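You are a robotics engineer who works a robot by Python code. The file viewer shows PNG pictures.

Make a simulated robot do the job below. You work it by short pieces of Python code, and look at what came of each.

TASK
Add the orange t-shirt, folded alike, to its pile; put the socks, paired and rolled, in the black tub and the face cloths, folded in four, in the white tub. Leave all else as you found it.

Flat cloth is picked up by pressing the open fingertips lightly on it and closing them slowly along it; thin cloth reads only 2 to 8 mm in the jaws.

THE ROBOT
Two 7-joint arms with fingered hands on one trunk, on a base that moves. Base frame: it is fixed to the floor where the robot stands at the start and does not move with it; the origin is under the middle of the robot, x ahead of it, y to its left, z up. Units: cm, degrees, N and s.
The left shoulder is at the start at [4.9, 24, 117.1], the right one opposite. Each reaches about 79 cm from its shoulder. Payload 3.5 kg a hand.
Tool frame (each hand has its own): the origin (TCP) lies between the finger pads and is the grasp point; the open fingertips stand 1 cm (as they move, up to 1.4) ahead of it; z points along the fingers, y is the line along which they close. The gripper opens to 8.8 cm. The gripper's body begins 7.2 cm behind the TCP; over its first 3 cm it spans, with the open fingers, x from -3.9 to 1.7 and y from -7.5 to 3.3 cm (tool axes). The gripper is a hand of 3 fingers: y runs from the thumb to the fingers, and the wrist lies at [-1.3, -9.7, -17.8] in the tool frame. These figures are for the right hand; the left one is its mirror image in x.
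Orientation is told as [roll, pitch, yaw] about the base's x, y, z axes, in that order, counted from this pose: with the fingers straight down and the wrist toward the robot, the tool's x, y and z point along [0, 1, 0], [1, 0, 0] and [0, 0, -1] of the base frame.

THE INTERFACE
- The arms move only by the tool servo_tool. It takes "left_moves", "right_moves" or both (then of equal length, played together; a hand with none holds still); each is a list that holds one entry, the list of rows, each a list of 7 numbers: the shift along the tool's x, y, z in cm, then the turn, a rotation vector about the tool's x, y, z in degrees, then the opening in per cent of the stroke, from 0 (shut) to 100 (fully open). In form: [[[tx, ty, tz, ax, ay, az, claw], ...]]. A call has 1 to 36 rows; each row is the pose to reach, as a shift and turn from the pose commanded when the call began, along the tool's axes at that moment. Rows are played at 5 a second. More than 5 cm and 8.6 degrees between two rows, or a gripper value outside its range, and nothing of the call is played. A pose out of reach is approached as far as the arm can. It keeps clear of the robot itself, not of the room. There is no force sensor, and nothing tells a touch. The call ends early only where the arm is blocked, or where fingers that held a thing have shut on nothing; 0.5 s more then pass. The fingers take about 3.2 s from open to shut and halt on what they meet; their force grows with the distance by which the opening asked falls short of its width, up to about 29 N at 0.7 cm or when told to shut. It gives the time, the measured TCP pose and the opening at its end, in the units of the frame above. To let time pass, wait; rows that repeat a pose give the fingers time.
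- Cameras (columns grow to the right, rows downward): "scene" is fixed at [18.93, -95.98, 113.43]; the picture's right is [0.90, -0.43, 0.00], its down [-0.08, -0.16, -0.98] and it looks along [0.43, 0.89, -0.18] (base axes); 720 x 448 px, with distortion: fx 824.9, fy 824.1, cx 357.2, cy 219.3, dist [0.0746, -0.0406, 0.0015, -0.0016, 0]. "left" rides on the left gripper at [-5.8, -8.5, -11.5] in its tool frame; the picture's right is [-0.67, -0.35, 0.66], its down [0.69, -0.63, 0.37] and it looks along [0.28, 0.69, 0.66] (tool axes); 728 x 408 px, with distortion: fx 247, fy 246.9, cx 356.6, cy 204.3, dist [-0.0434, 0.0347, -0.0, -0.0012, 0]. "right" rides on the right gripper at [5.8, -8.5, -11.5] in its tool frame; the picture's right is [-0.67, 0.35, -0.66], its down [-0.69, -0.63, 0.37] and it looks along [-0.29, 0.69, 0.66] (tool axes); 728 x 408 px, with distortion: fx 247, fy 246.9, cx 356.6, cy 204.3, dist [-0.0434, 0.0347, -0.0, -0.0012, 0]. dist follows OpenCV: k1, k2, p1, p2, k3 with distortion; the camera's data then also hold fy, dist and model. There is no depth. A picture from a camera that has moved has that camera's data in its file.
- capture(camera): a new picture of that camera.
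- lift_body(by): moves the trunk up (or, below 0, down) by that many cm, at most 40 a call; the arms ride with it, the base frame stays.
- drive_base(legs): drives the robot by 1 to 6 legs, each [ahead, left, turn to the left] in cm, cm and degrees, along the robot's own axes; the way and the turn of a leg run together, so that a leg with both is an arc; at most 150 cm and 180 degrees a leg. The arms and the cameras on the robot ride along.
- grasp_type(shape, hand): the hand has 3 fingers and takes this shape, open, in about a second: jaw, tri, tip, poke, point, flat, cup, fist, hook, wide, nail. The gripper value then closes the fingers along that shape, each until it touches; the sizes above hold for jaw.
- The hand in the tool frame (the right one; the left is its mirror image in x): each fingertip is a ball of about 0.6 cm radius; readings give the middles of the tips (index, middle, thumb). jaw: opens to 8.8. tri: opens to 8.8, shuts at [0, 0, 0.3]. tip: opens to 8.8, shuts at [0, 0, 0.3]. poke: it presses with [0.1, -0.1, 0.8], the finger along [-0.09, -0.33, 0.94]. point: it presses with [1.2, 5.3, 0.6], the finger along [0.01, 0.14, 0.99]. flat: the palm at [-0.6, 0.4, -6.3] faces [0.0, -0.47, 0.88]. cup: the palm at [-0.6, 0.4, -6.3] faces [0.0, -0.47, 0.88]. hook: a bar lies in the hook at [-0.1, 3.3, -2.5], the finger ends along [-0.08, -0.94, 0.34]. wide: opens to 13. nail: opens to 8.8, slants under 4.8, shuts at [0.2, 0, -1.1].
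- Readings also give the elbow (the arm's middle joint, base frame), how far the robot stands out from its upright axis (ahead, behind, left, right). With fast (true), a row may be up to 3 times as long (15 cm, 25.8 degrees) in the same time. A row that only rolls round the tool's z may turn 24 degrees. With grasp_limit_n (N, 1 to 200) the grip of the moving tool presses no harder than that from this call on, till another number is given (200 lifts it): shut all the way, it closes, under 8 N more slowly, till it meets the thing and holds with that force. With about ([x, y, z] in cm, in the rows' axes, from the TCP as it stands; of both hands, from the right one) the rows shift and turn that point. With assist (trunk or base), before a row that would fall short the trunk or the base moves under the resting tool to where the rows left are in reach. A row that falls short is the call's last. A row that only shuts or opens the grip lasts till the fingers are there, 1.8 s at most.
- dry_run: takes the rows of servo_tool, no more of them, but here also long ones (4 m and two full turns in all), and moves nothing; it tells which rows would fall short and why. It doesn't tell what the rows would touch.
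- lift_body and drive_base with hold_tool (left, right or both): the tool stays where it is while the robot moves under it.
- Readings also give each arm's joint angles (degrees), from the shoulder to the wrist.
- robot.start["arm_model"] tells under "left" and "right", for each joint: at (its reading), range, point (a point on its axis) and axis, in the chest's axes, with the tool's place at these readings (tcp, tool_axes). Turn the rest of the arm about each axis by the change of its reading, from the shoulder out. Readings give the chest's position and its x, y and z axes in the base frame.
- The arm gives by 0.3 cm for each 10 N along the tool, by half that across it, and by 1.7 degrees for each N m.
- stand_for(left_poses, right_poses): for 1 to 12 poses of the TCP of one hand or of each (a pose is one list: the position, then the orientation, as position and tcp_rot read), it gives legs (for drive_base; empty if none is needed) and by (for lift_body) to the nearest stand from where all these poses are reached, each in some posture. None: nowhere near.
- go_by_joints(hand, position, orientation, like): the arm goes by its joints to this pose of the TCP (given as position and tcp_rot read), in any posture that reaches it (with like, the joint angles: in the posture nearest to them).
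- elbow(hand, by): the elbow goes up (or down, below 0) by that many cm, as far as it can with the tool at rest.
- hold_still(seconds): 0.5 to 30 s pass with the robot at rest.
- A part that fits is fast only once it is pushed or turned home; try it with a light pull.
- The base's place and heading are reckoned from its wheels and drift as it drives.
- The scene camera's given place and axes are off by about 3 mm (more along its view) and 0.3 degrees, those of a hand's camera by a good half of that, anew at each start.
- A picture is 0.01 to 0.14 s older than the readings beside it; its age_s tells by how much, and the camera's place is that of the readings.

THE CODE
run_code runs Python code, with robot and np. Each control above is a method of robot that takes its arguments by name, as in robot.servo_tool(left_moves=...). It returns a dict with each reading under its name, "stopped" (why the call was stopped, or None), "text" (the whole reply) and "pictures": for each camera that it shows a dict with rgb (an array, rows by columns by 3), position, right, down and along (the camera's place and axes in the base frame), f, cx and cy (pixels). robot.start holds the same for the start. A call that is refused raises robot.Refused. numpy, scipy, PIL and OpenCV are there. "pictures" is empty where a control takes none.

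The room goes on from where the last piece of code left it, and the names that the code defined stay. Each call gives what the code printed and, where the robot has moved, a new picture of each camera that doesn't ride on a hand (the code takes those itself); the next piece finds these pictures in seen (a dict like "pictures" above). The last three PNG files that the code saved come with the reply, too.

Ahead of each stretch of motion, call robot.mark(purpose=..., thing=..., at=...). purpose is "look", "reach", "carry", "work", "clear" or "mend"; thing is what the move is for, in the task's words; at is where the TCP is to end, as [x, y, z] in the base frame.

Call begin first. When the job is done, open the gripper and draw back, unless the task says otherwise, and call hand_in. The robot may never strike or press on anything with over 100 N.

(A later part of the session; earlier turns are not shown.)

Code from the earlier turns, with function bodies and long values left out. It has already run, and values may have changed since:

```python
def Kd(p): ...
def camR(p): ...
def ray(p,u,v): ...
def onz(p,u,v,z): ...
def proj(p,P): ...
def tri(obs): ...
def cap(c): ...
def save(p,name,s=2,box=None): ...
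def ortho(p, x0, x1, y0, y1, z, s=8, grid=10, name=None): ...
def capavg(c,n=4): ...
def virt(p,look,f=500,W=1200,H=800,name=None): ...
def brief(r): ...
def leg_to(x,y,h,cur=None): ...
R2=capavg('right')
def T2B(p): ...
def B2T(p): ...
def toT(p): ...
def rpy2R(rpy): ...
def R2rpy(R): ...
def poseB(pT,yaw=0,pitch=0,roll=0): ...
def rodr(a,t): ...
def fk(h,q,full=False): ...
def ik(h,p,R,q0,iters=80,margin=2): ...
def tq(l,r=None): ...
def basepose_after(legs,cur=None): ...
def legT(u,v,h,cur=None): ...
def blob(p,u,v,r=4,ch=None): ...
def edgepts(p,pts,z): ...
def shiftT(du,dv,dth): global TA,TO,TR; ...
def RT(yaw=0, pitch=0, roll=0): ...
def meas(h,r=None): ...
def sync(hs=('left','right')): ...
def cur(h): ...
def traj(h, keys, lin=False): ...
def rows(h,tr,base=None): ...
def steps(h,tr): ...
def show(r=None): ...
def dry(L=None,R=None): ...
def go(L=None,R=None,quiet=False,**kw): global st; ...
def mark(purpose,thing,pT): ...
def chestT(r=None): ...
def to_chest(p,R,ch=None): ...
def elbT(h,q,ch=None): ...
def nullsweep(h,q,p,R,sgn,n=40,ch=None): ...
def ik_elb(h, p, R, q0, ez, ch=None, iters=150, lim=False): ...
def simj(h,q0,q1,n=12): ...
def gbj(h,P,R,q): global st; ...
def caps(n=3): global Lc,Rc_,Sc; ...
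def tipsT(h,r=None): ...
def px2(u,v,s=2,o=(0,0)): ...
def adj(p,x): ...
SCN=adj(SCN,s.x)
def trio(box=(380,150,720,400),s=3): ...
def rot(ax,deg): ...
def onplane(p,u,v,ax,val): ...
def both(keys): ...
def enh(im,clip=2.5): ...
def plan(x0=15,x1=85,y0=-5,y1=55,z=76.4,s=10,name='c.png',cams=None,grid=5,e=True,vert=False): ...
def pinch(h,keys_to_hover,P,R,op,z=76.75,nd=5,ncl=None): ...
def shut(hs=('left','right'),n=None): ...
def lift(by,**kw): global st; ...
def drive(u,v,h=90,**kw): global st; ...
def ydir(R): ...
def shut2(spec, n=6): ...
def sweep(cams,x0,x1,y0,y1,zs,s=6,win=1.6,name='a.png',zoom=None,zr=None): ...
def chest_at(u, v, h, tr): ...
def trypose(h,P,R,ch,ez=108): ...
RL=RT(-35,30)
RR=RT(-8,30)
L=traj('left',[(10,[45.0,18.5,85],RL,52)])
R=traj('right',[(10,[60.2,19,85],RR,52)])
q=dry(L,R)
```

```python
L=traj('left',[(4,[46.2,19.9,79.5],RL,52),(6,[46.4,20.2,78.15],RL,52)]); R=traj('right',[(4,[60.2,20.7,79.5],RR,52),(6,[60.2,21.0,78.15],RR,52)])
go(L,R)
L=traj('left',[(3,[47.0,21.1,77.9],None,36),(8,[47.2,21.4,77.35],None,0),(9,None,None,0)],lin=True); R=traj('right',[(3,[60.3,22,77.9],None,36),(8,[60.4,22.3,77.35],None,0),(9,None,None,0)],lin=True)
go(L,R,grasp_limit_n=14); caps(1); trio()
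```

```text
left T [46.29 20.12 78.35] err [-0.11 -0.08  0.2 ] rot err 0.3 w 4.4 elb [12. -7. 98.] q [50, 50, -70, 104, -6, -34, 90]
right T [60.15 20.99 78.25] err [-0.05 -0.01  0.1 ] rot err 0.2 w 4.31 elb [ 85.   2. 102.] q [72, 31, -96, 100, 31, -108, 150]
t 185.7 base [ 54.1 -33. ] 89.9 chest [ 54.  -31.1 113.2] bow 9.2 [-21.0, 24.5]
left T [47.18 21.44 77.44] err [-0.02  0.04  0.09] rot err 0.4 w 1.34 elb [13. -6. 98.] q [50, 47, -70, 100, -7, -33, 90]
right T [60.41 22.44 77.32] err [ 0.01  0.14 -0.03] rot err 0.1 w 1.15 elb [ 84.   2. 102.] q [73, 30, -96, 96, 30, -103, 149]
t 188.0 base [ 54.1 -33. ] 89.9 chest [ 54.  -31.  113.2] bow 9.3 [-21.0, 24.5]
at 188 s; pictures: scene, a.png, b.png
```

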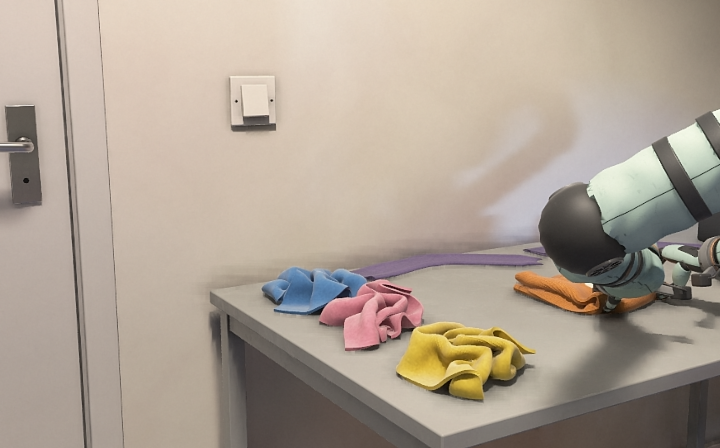

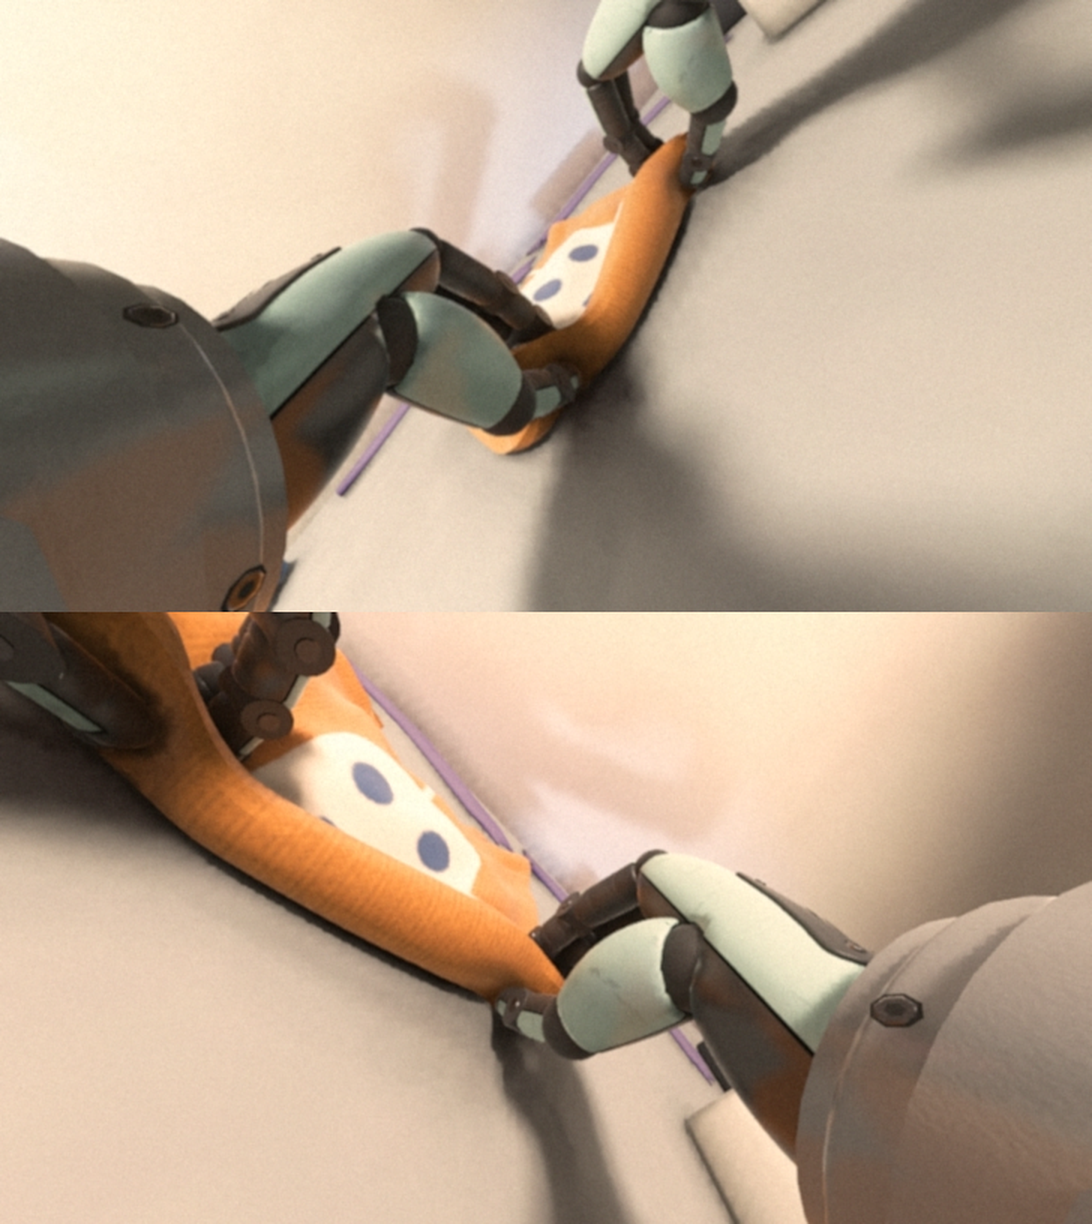

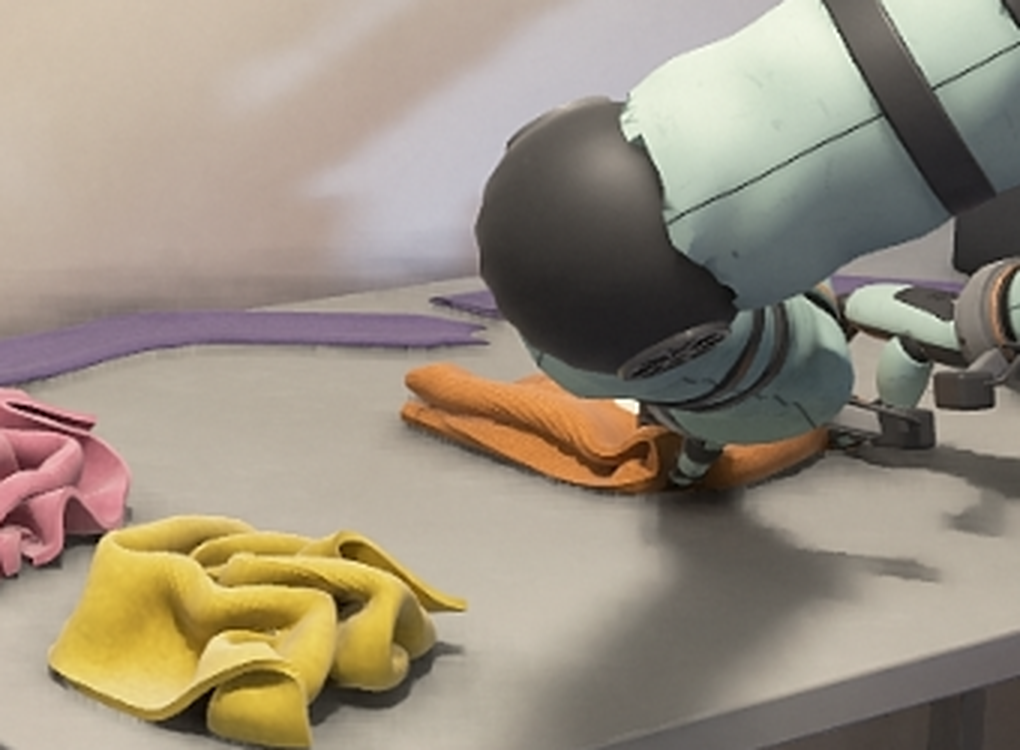

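```python
mark('carry','orange t-shirt',[116,4.5,81])
L=traj('left',[(3,[47.2,21.6,81],None,0),(14,[47.1,24,108],rot('u',8)@RL,0)]); R=traj('right',[(3,[60.4,22.5,81],None,0),(14,[60.5,24.6,108],rot('u',8)@RR,0)])
q=dry(L,R)
if 'every row is in reach' in q['text']:
    go(L,R); caps(2); trio((440,50,720,330),3.6)
```

```text
left (np.float64(3.4), np.float64(0.7)) 14
right (np.float64(3.3), np.float64(0.7)) 14
every row is in reach
left fingertips at the last pose, as now bent (base frame): [[109.9, 1.2, 108.4], [108.7, 1.8, 108.6], [108.9, 0.0, 107.6]]
right fingertips at the last pose, as now bent (base frame): [[121.9, 3.1, 108.4], [123.2, 3.0, 108.3], [122.2, 1.6, 107.5]]
left T [ 47.03  24.04 108.04] err [-0.07  0.04  0.04] rot err 0.2 w 1.26 elb [ 10.  -3. 118.] q [89, 68, -71, 120, 41, -46, 81]
right T [ 60.49  24.73 107.96] err [-0.01  0.13 -0.04] rot err 0.3 w 0.87 elb [ 88.   3. 117.] q [96, 46, -73, 117, 61, -120, 136]
t 191.8 base [ 54.1 -33. ] 89.9 chest [ 54.  -30.9 113.2] bow 9.3 [-21.0, 24.5]
at 192 s; pictures: scene, a.png, b.png
```

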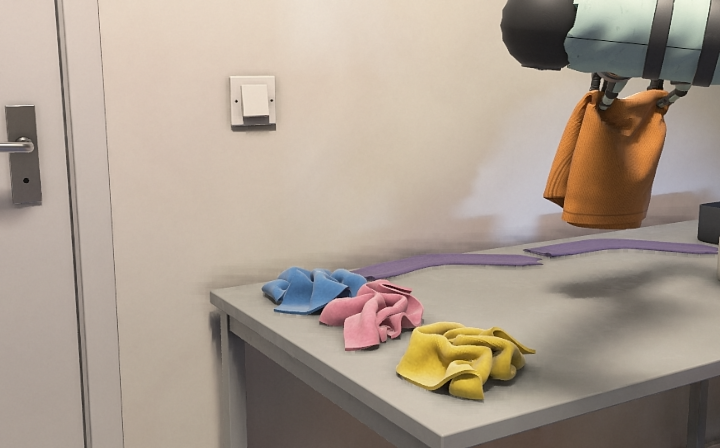

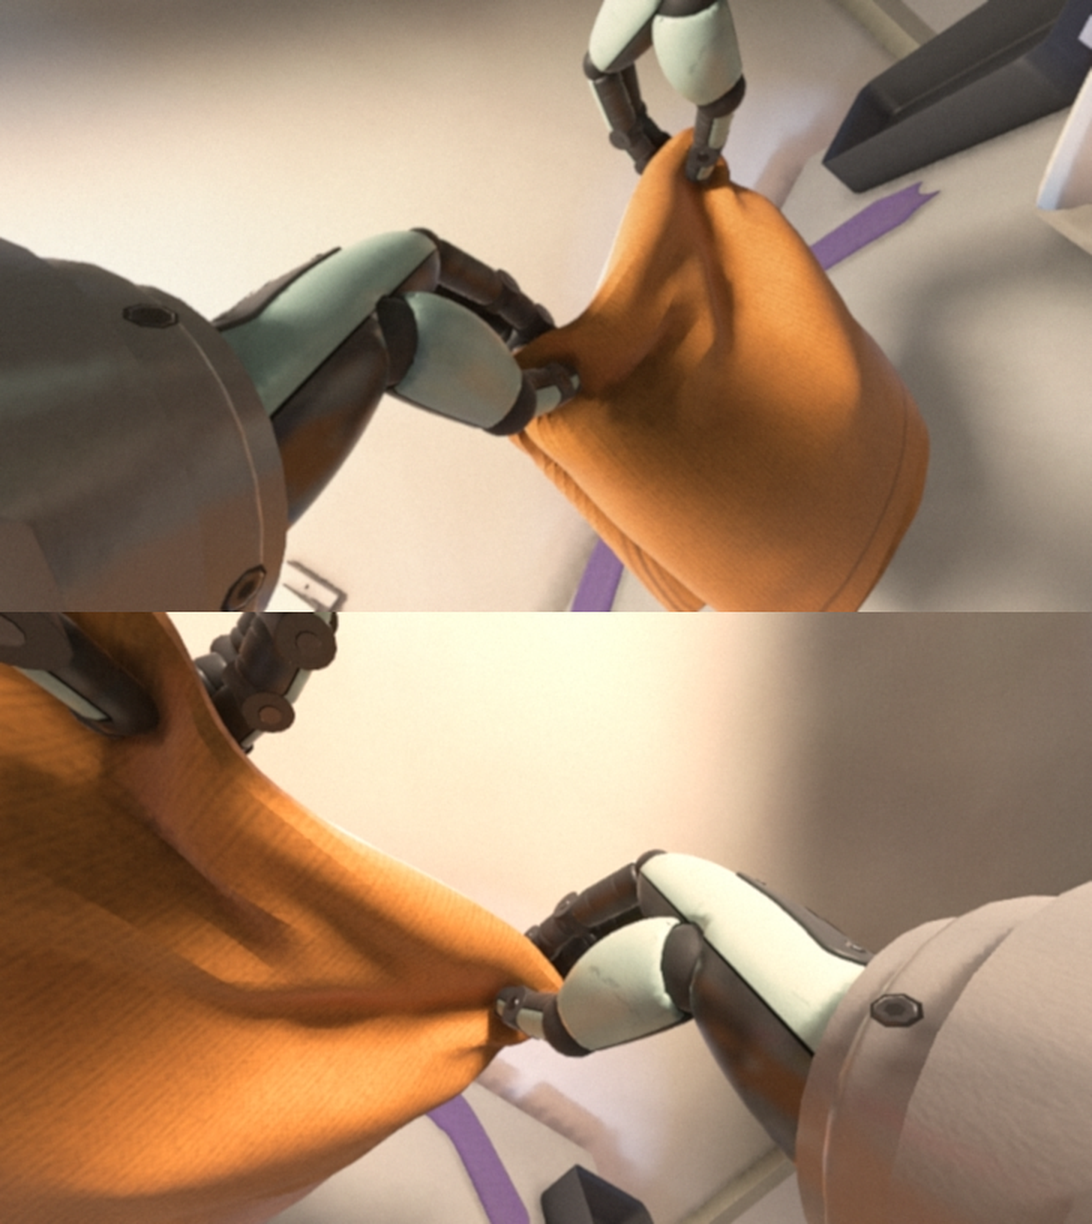

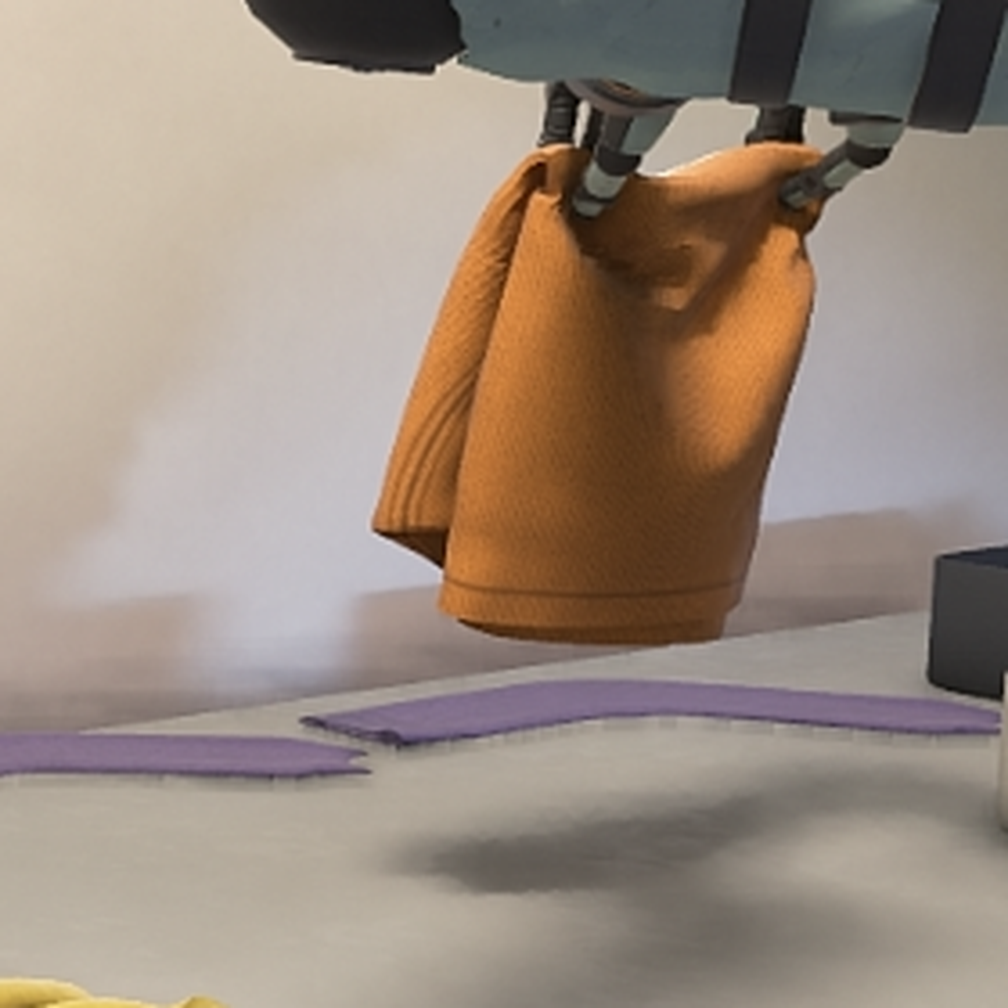

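```python
print(onplane(SCN,604,228,1,26),onplane(SCN,440+375/3.6,50+528/3.6,0,43.5),onplane(SCN,440+440/3.6,50+612/3.6,0,43.5))
G0={h:cur(h) for h in ('left','right')}; C0=(G0['left'][0]+G0['right'][0])/2
drive(80,-36,58); show()
caps(3); trio(); plan(70,135,-20,50,79,s=11)
```

```text
[51.06771243 26.         88.35497861] [43.5        31.69979453 93.21527503] [43.5        27.56062338 90.10602781]
left T [104.8   15.83 108.01] err [0. 0. 0.] rot err 0.0 w 1.23 elb [ 59.  12. 118.] q [89, 68, -71, 120, 41, -46, 81]
right T [116.52   9.24 107.89] err [0. 0. 0.] rot err 0.0 w 0.84 elb [128. -24. 117.] q [96, 46, -73, 117, 61, -120, 136]
t 194.9 base [ 80.5 -36.3] 57.7 chest [ 81.6 -34.5 113.2] bow 9.3 [-21.0, 24.4]
at 195 s; pictures: scene, a.png, b.png, c.png
```

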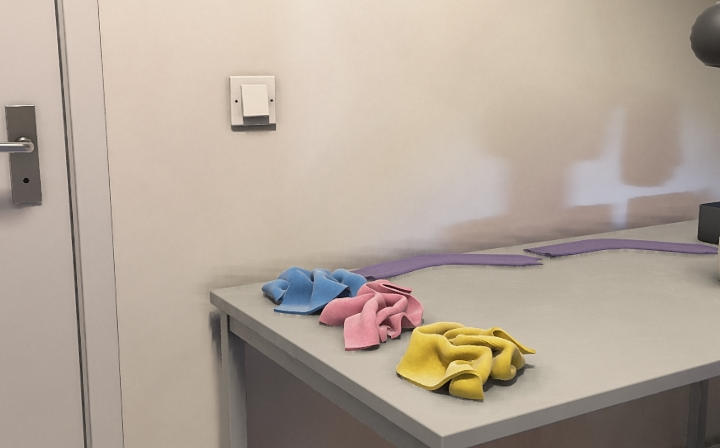

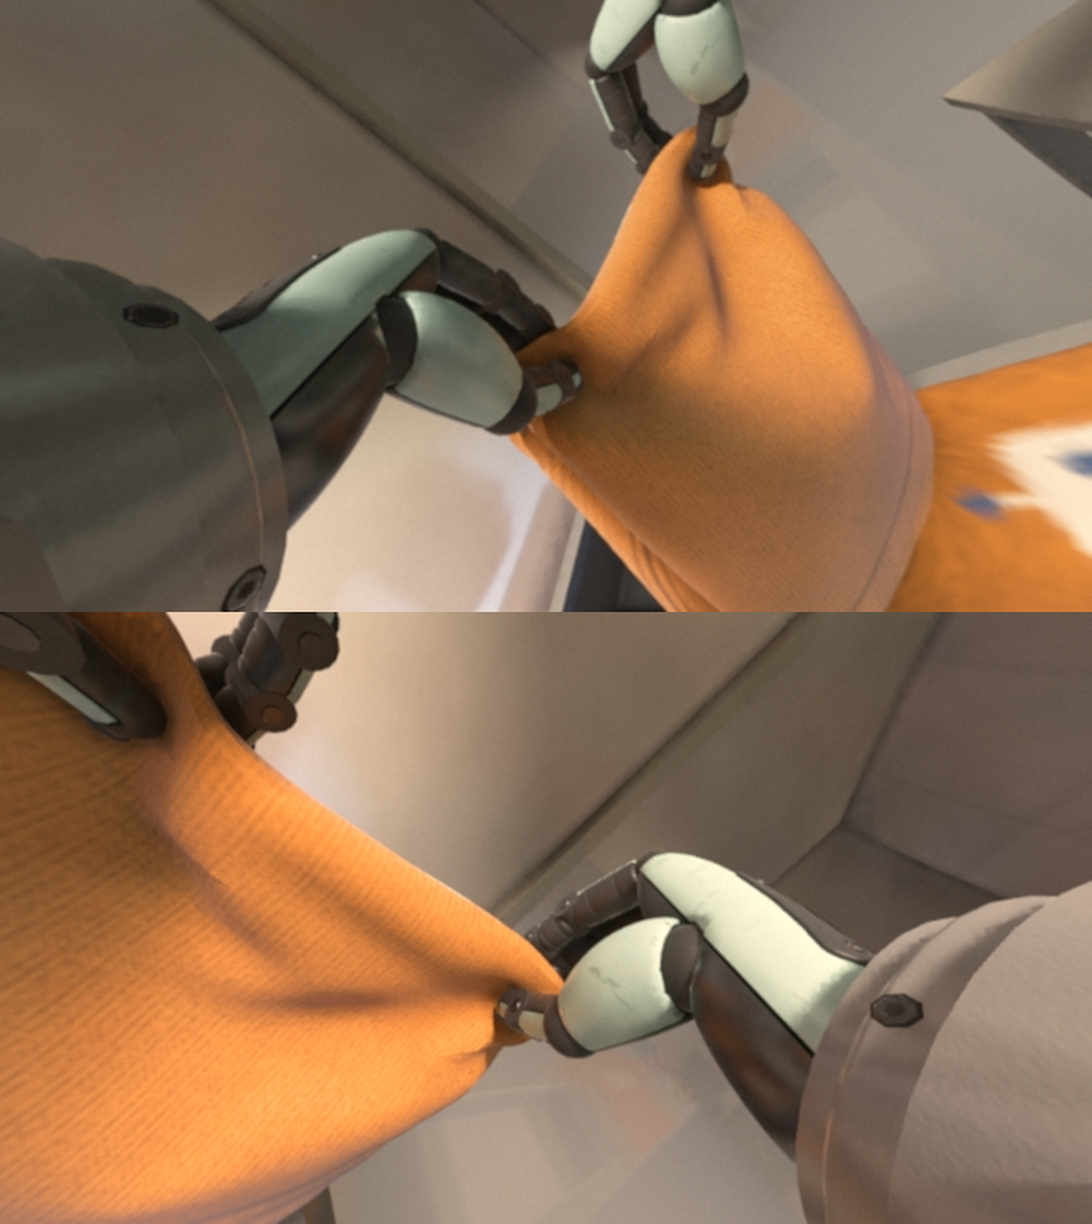

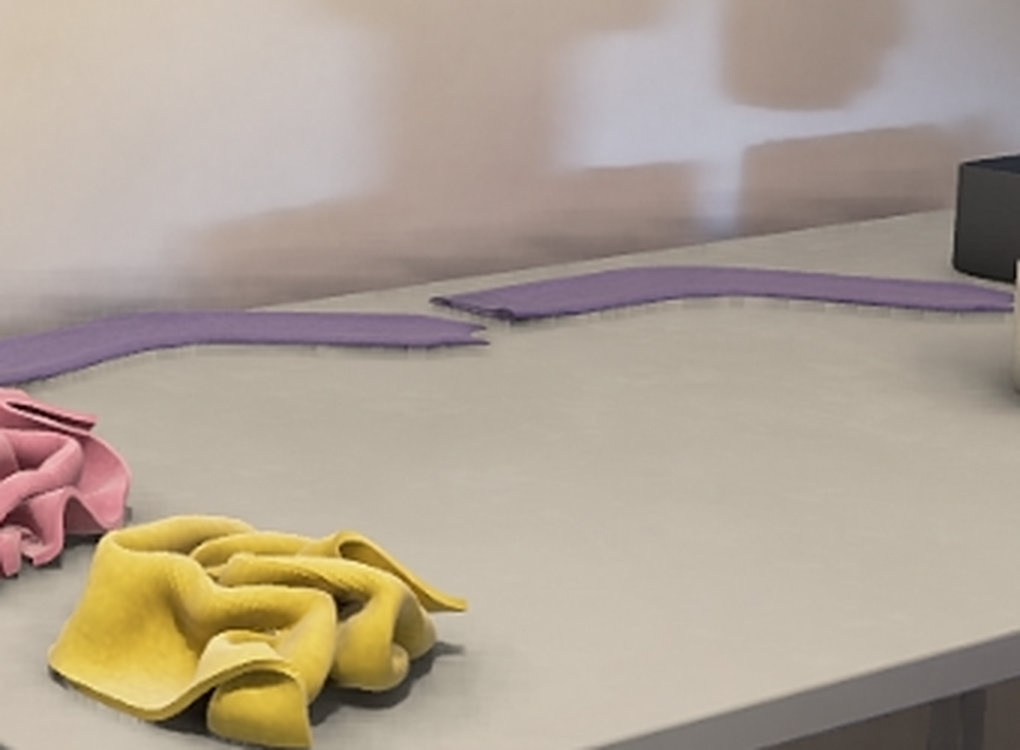

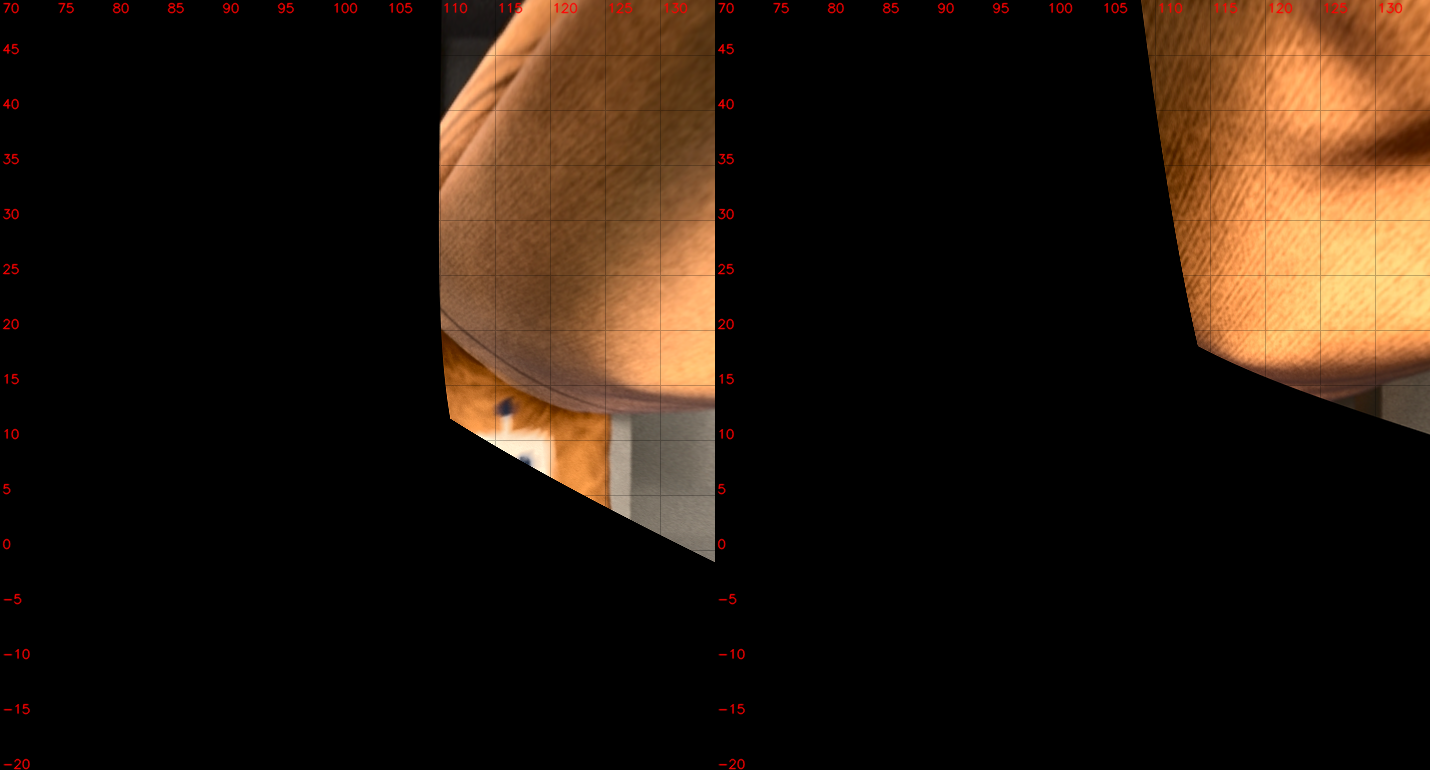

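```python
def pair(keys):
    # keys: (row, centre, extra pitch, open)
    out=[]
    for h in ('left','right'):
        d=G0[h][0]-C0
        out.append(traj(h,[(k[0],np.array(k[1])+d,rot('u',k[2])@G0[h][1],k[3]) for k in keys]))
    return out
L,R=pair([(8,[117,20.5,105],0,0),(12,[117,20.3,98.5],0,0),(17,[117,14,93.3],-2,0),(22,[117,8,86.5],-6,0),(27,[117,4.3,81.0],-10,0)])
q=dry(L,R)
```

```text
left (np.float64(2.0), np.float64(4.0)) 27
right (np.float64(2.8), np.float64(4.0)) 27
every row is in reach
left fingertips at the last pose, as now bent (base frame): [[174.4, -14.5, 81.2], [173.2, -13.8, 81.3], [173.5, -15.7, 80.7]]
right fingertips at the last pose, as now bent (base frame): [[186.2, -12.5, 81.2], [187.6, -12.5, 81.3], [186.7, -14.2, 80.6]]
at 196 s; pictures: scene
```

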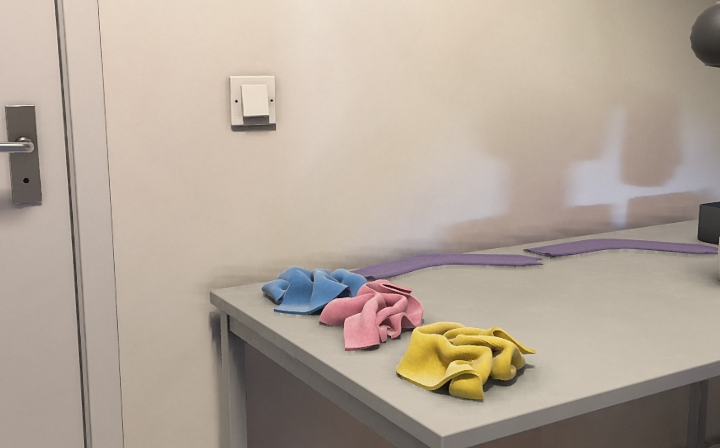

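```python
go(L[:11],R[:11]); caps(2); trio(); plan(95,135,-5,40,79,s=17)
```

```text
left T [110.44  20.12 100.08] err [ 0.14  0.04 -0.03] rot err 0.4 w 1.2 elb [ 71.  12. 111.] q [85, 42, -74, 103, 36, -91, 112]
right T [123.76  20.83 100.09] err [ 0.06  0.15 -0.03] rot err 0.4 w 0.84 elb [130. -25. 113.] q [88, 48, -78, 84, 23, -34, 92]
t 198.8 base [ 80.5 -36.3] 57.7 chest [ 81.7 -34.4 113.2] bow 9.4 [-21.0, 24.4]
at 199 s; pictures: scene, a.png, b.png, c.png
```

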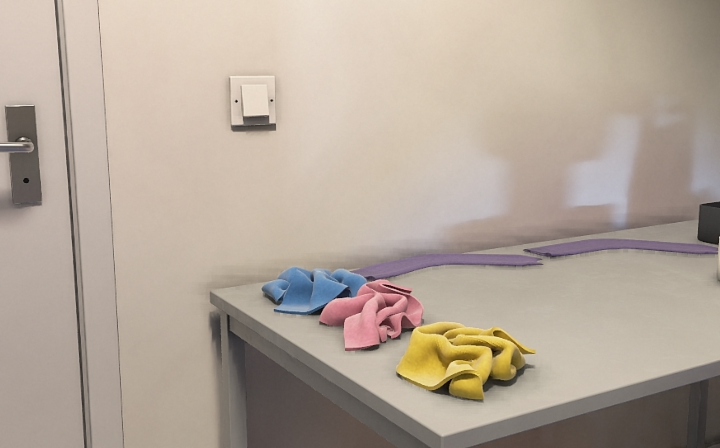

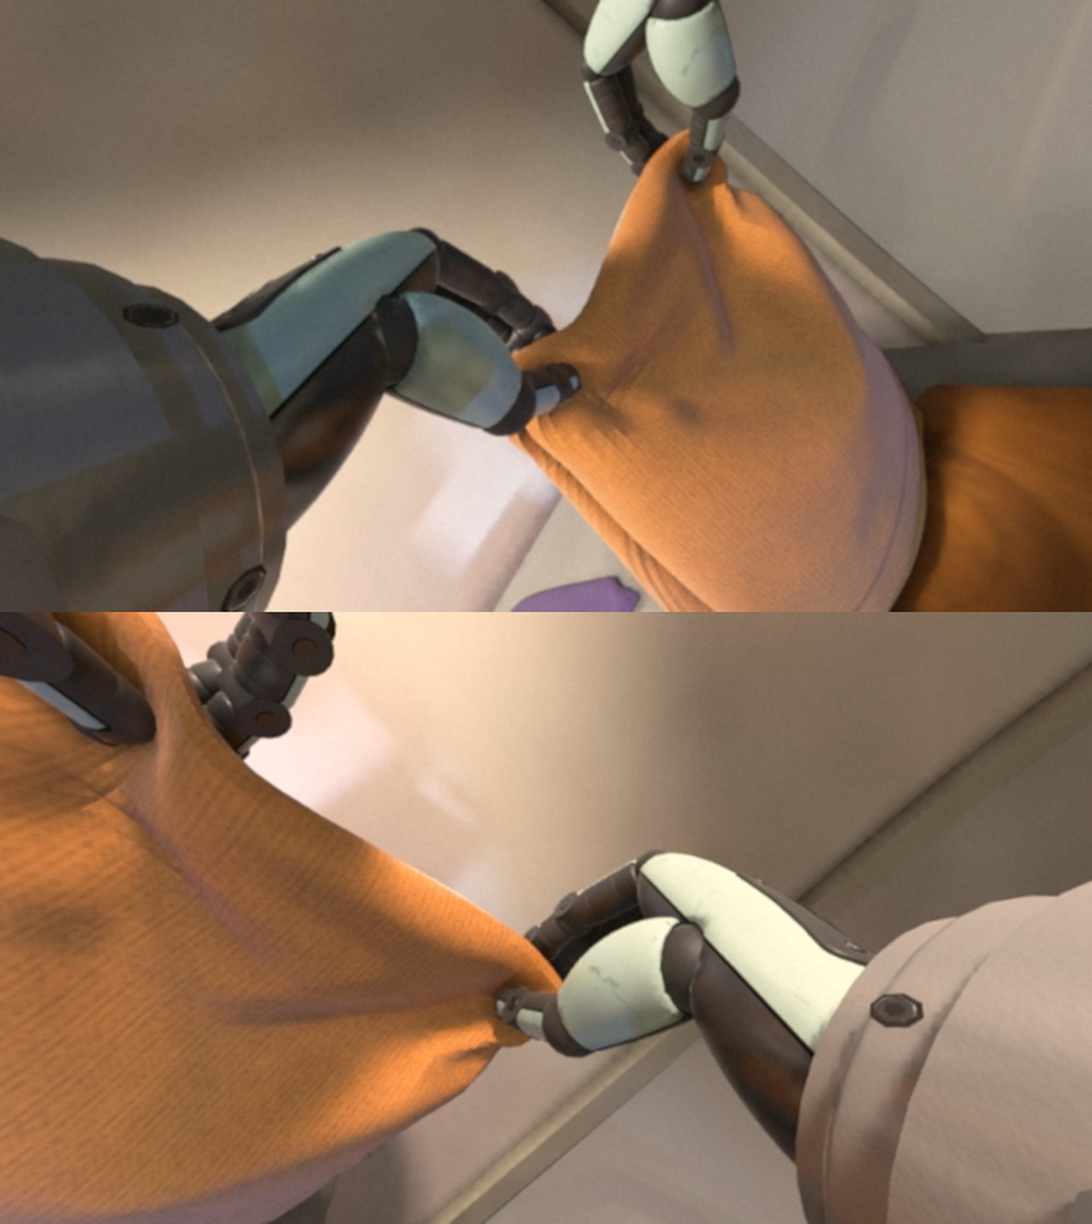

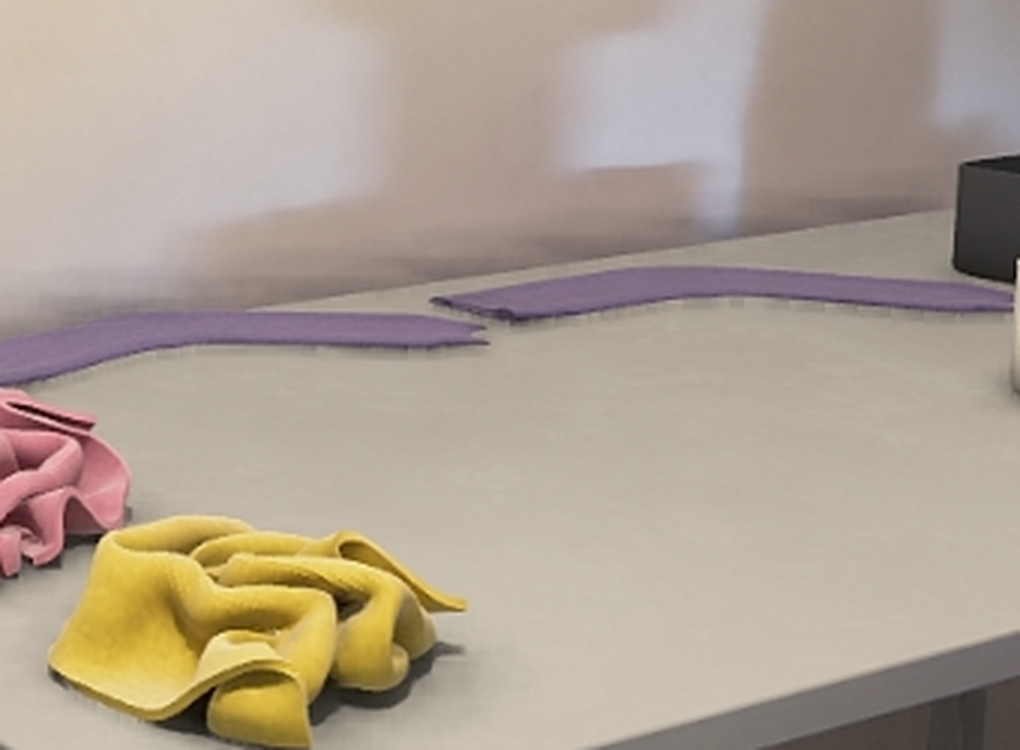

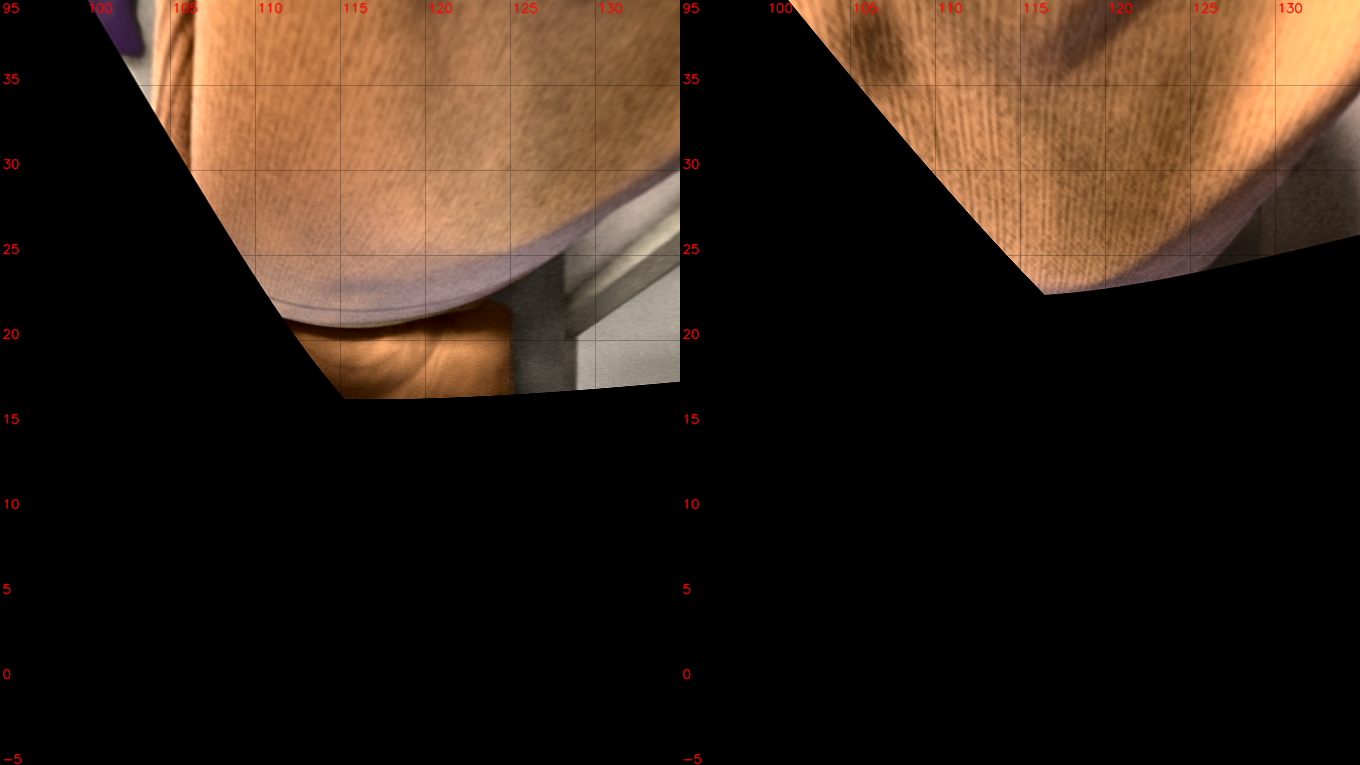

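```python
L,R=pair([(3,[116.8,22.2,98.6],0,0),(8,[116.8,15.3,94.6],-2,0),(13,[116.8,8.4,87.6],-6,0),(18,[116.8,4.2,81.0],-10,0)])
q=dry(L,R)
if 'every row is in reach' in q['text']:
    go(L,R); caps(2); trio(); plan(95,135,-5,40,81,s=17)
```

```text
left (np.float64(2.1), np.float64(0.8)) 18
right (np.float64(2.1), np.float64(0.8)) 18
every row is in reach
left fingertips at the last pose, as now bent (base frame): [[174.2, -14.6, 81.2], [173.0, -13.9, 81.3], [173.2, -15.8, 80.7]]
right fingertips at the last pose, as now bent (base frame): [[186.0, -12.6, 81.2], [187.4, -12.7, 81.3], [186.3, -14.3, 80.6]]
left T [110.18   3.93  81.29] err [0.08 0.03 0.29] rot err 0.7 w 1.18 elb [75.  6. 97.] q [65, 22, -83, 102, 25, -108, 133]
right T [123.5    4.6   81.37] err [-0.    0.1   0.37] rot err 0.5 w 0.84 elb [133. -37. 104.] q [58, 59, -75, 104, 0, -40, 101]
t 203.3 base [ 80.5 -36.3] 57.7 chest [ 81.6 -34.7 113.2] bow 9.2 [-21.0, 24.4]
at 203 s; pictures: scene, a.png, b.png, c.png
```

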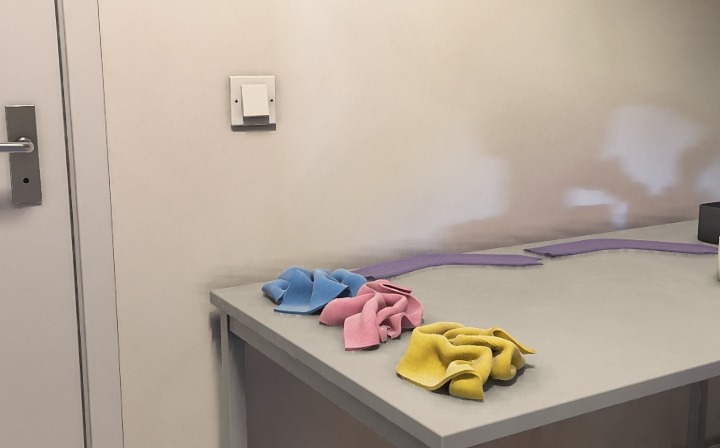

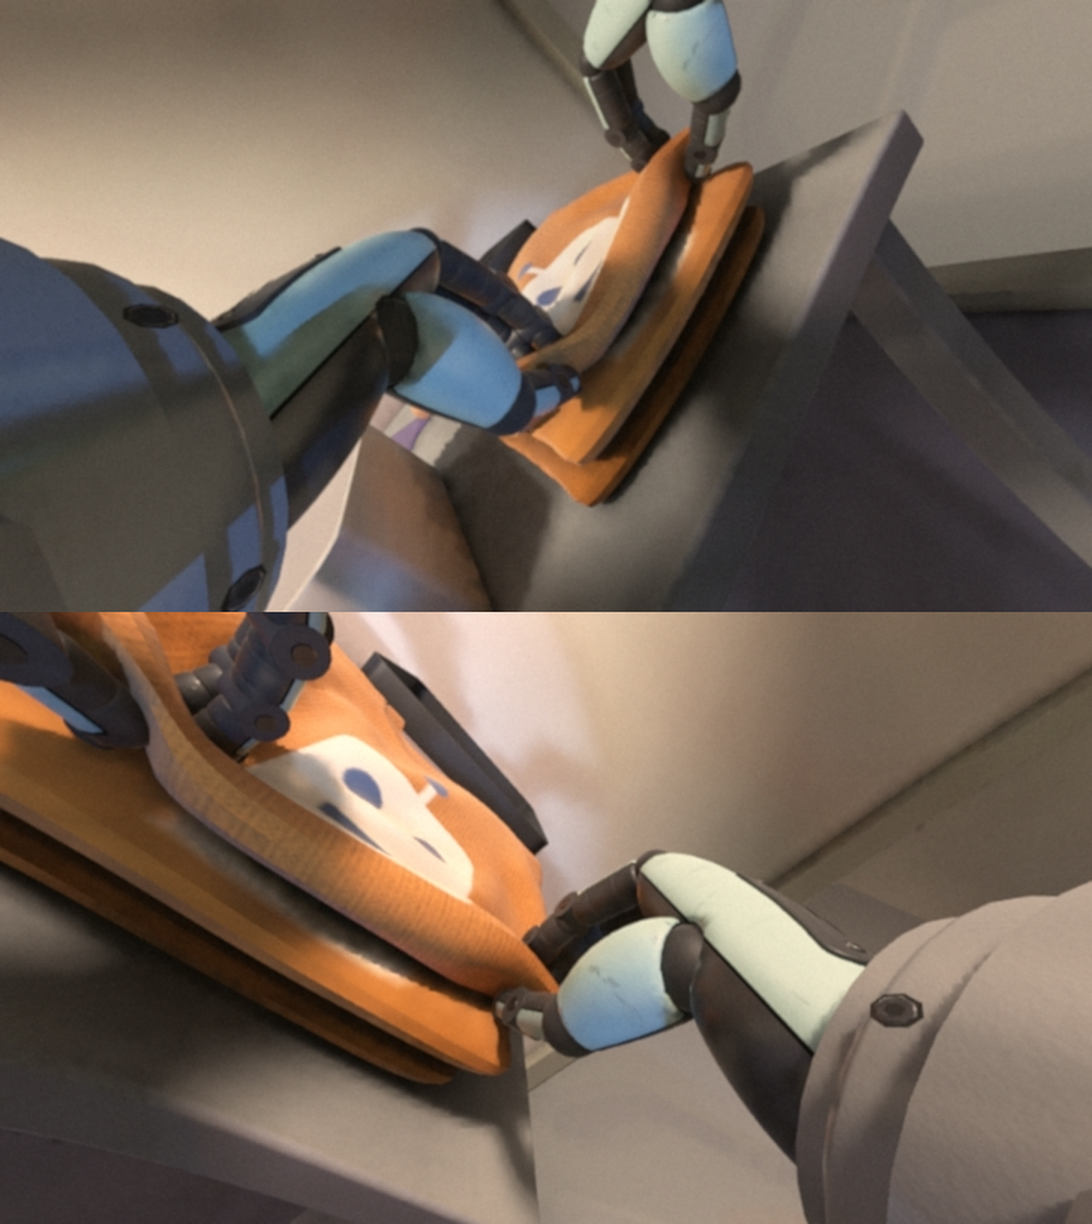

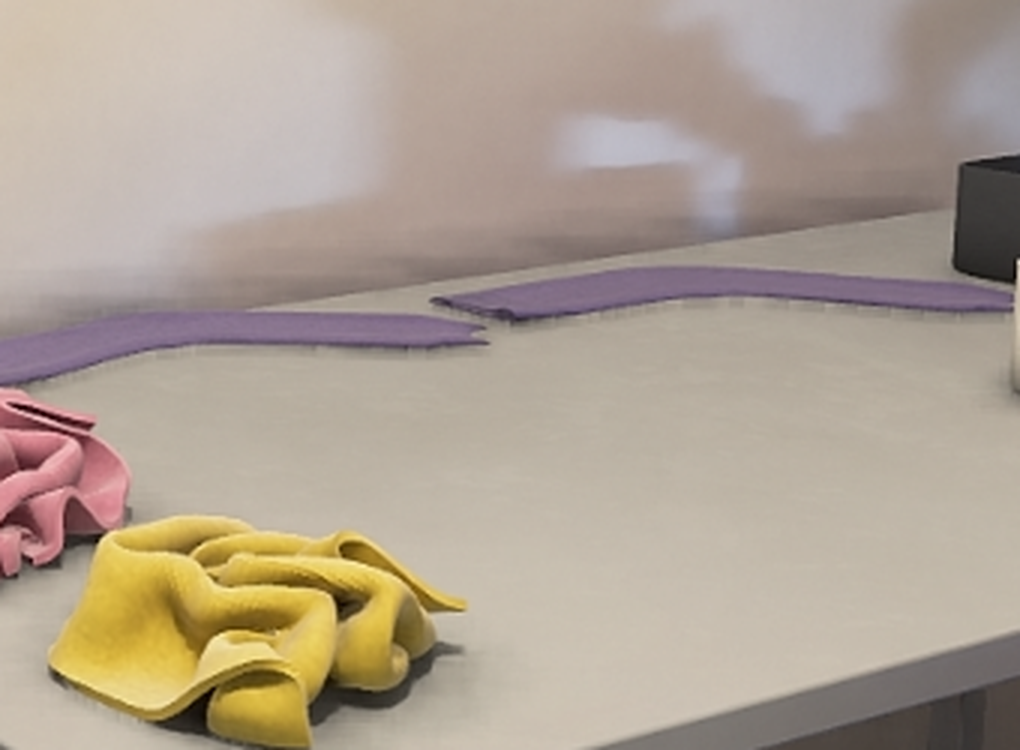

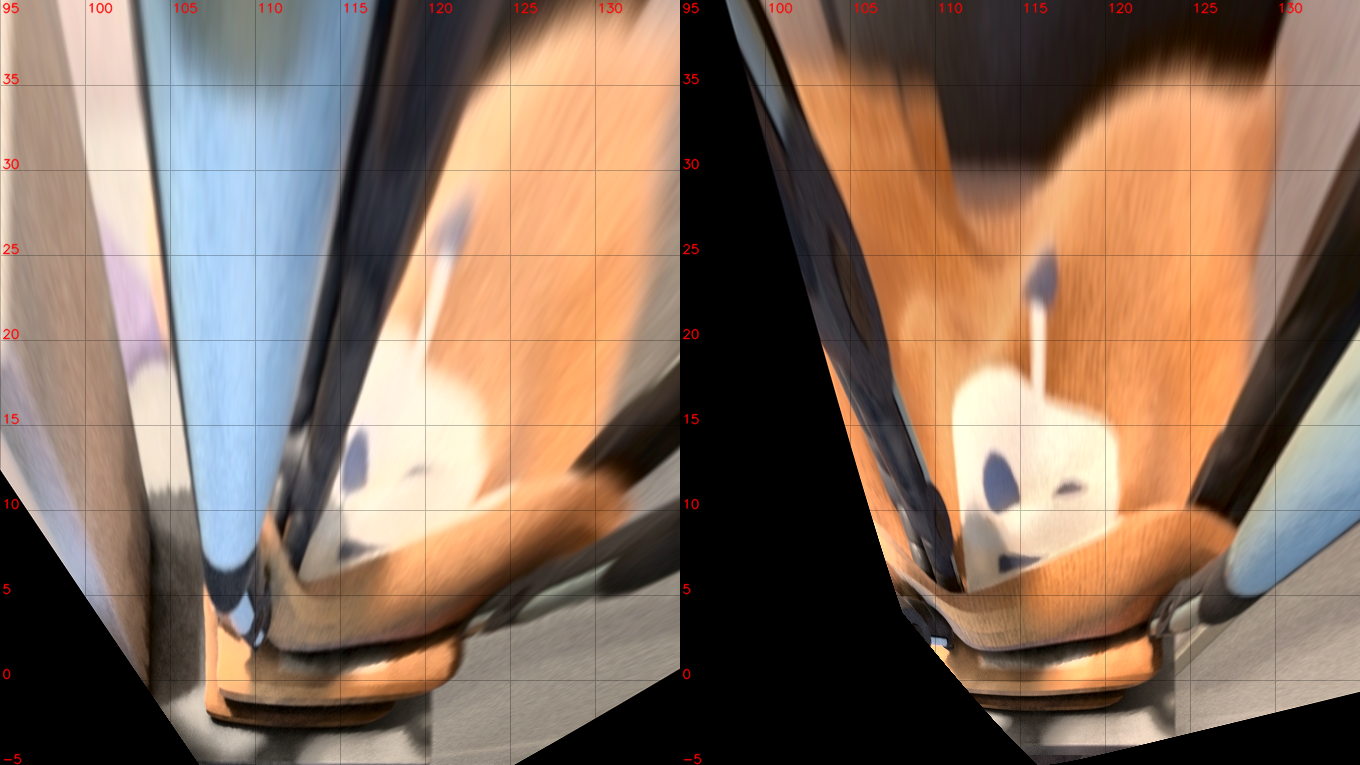

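```python
mark('clear','orange t-shirt',[112,4,100])
L,R=pair([(2,[116.8,3.7,81.5],-10,15),(6,[116.8,2.2,82.5],-12,45),(9,[116.8,1.5,86],-18,55)])
q=dry(L,R)
if 'every row is in reach' in q['text']:
    go(L,R,quiet=True)
    L=traj('left',[(10,[103,9,100],RT(-45,-8),55)]); R=traj('right',[(10,[124,4,100],RT(-5,-12),55)])
    q=dry(L,R)
    if 'every row is in reach' in q['text']: go(L,R)
    caps(4); trio(); plan(95,135,-5,40,82,s=17)
    _=sweep([Rc_,Lc],102,130,-3,29,list(np.arange(75.5,87,.1)),s=6,name='b.png',zoom=4)
```

```text
left (np.float64(1.5), np.float64(2.0)) 9
right (np.float64(1.5), np.float64(2.0)) 9
every row is in reach
left fingertips at the last pose, as now bent (base frame): [[174.4, -17.3, 86.1], [173.2, -16.6, 86.1], [173.4, -18.6, 85.7]]
right fingertips at the last pose, as now bent (base frame): [[186.2, -15.3, 86.0], [187.6, -15.4, 86.1], [186.5, -17.0, 85.6]]
left (np.float64(1.8), np.float64(3.2)) 10
right (np.float64(1.4), np.float64(3.2)) 10
every row is in reach
left fingertips at the last pose, as now bent (base frame): [[168.1, -8.8, 99.2], [167.0, -7.9, 99.2], [163.8, -13.0, 100.1]]
right fingertips at the last pose, as now bent (base frame): [[186.6, -11.3, 99.0], [188.0, -11.4, 99.0], [187.1, -17.3, 100.4]]
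left T [103.13   9.02 100.02] err [0.13 0.02 0.02] rot err 0.4 w 4.7 elb [ 71.  12. 110.] q [82, 42, -50, 108, 99, -117, 101]
right T [123.99   4.11 100.03] err [-0.01  0.11  0.03] rot err 0.2 w 4.7 elb [130. -30. 124.] q [110, 61, -96, 92, 116, -65, 45]
t 208.9 base [ 80.5 -36.3] 57.7 chest [ 81.7 -34.5 113.3] bow 9.3 [-21.0, 24.4]
at 209 s; pictures: scene, a.png, c.png, b.png
```

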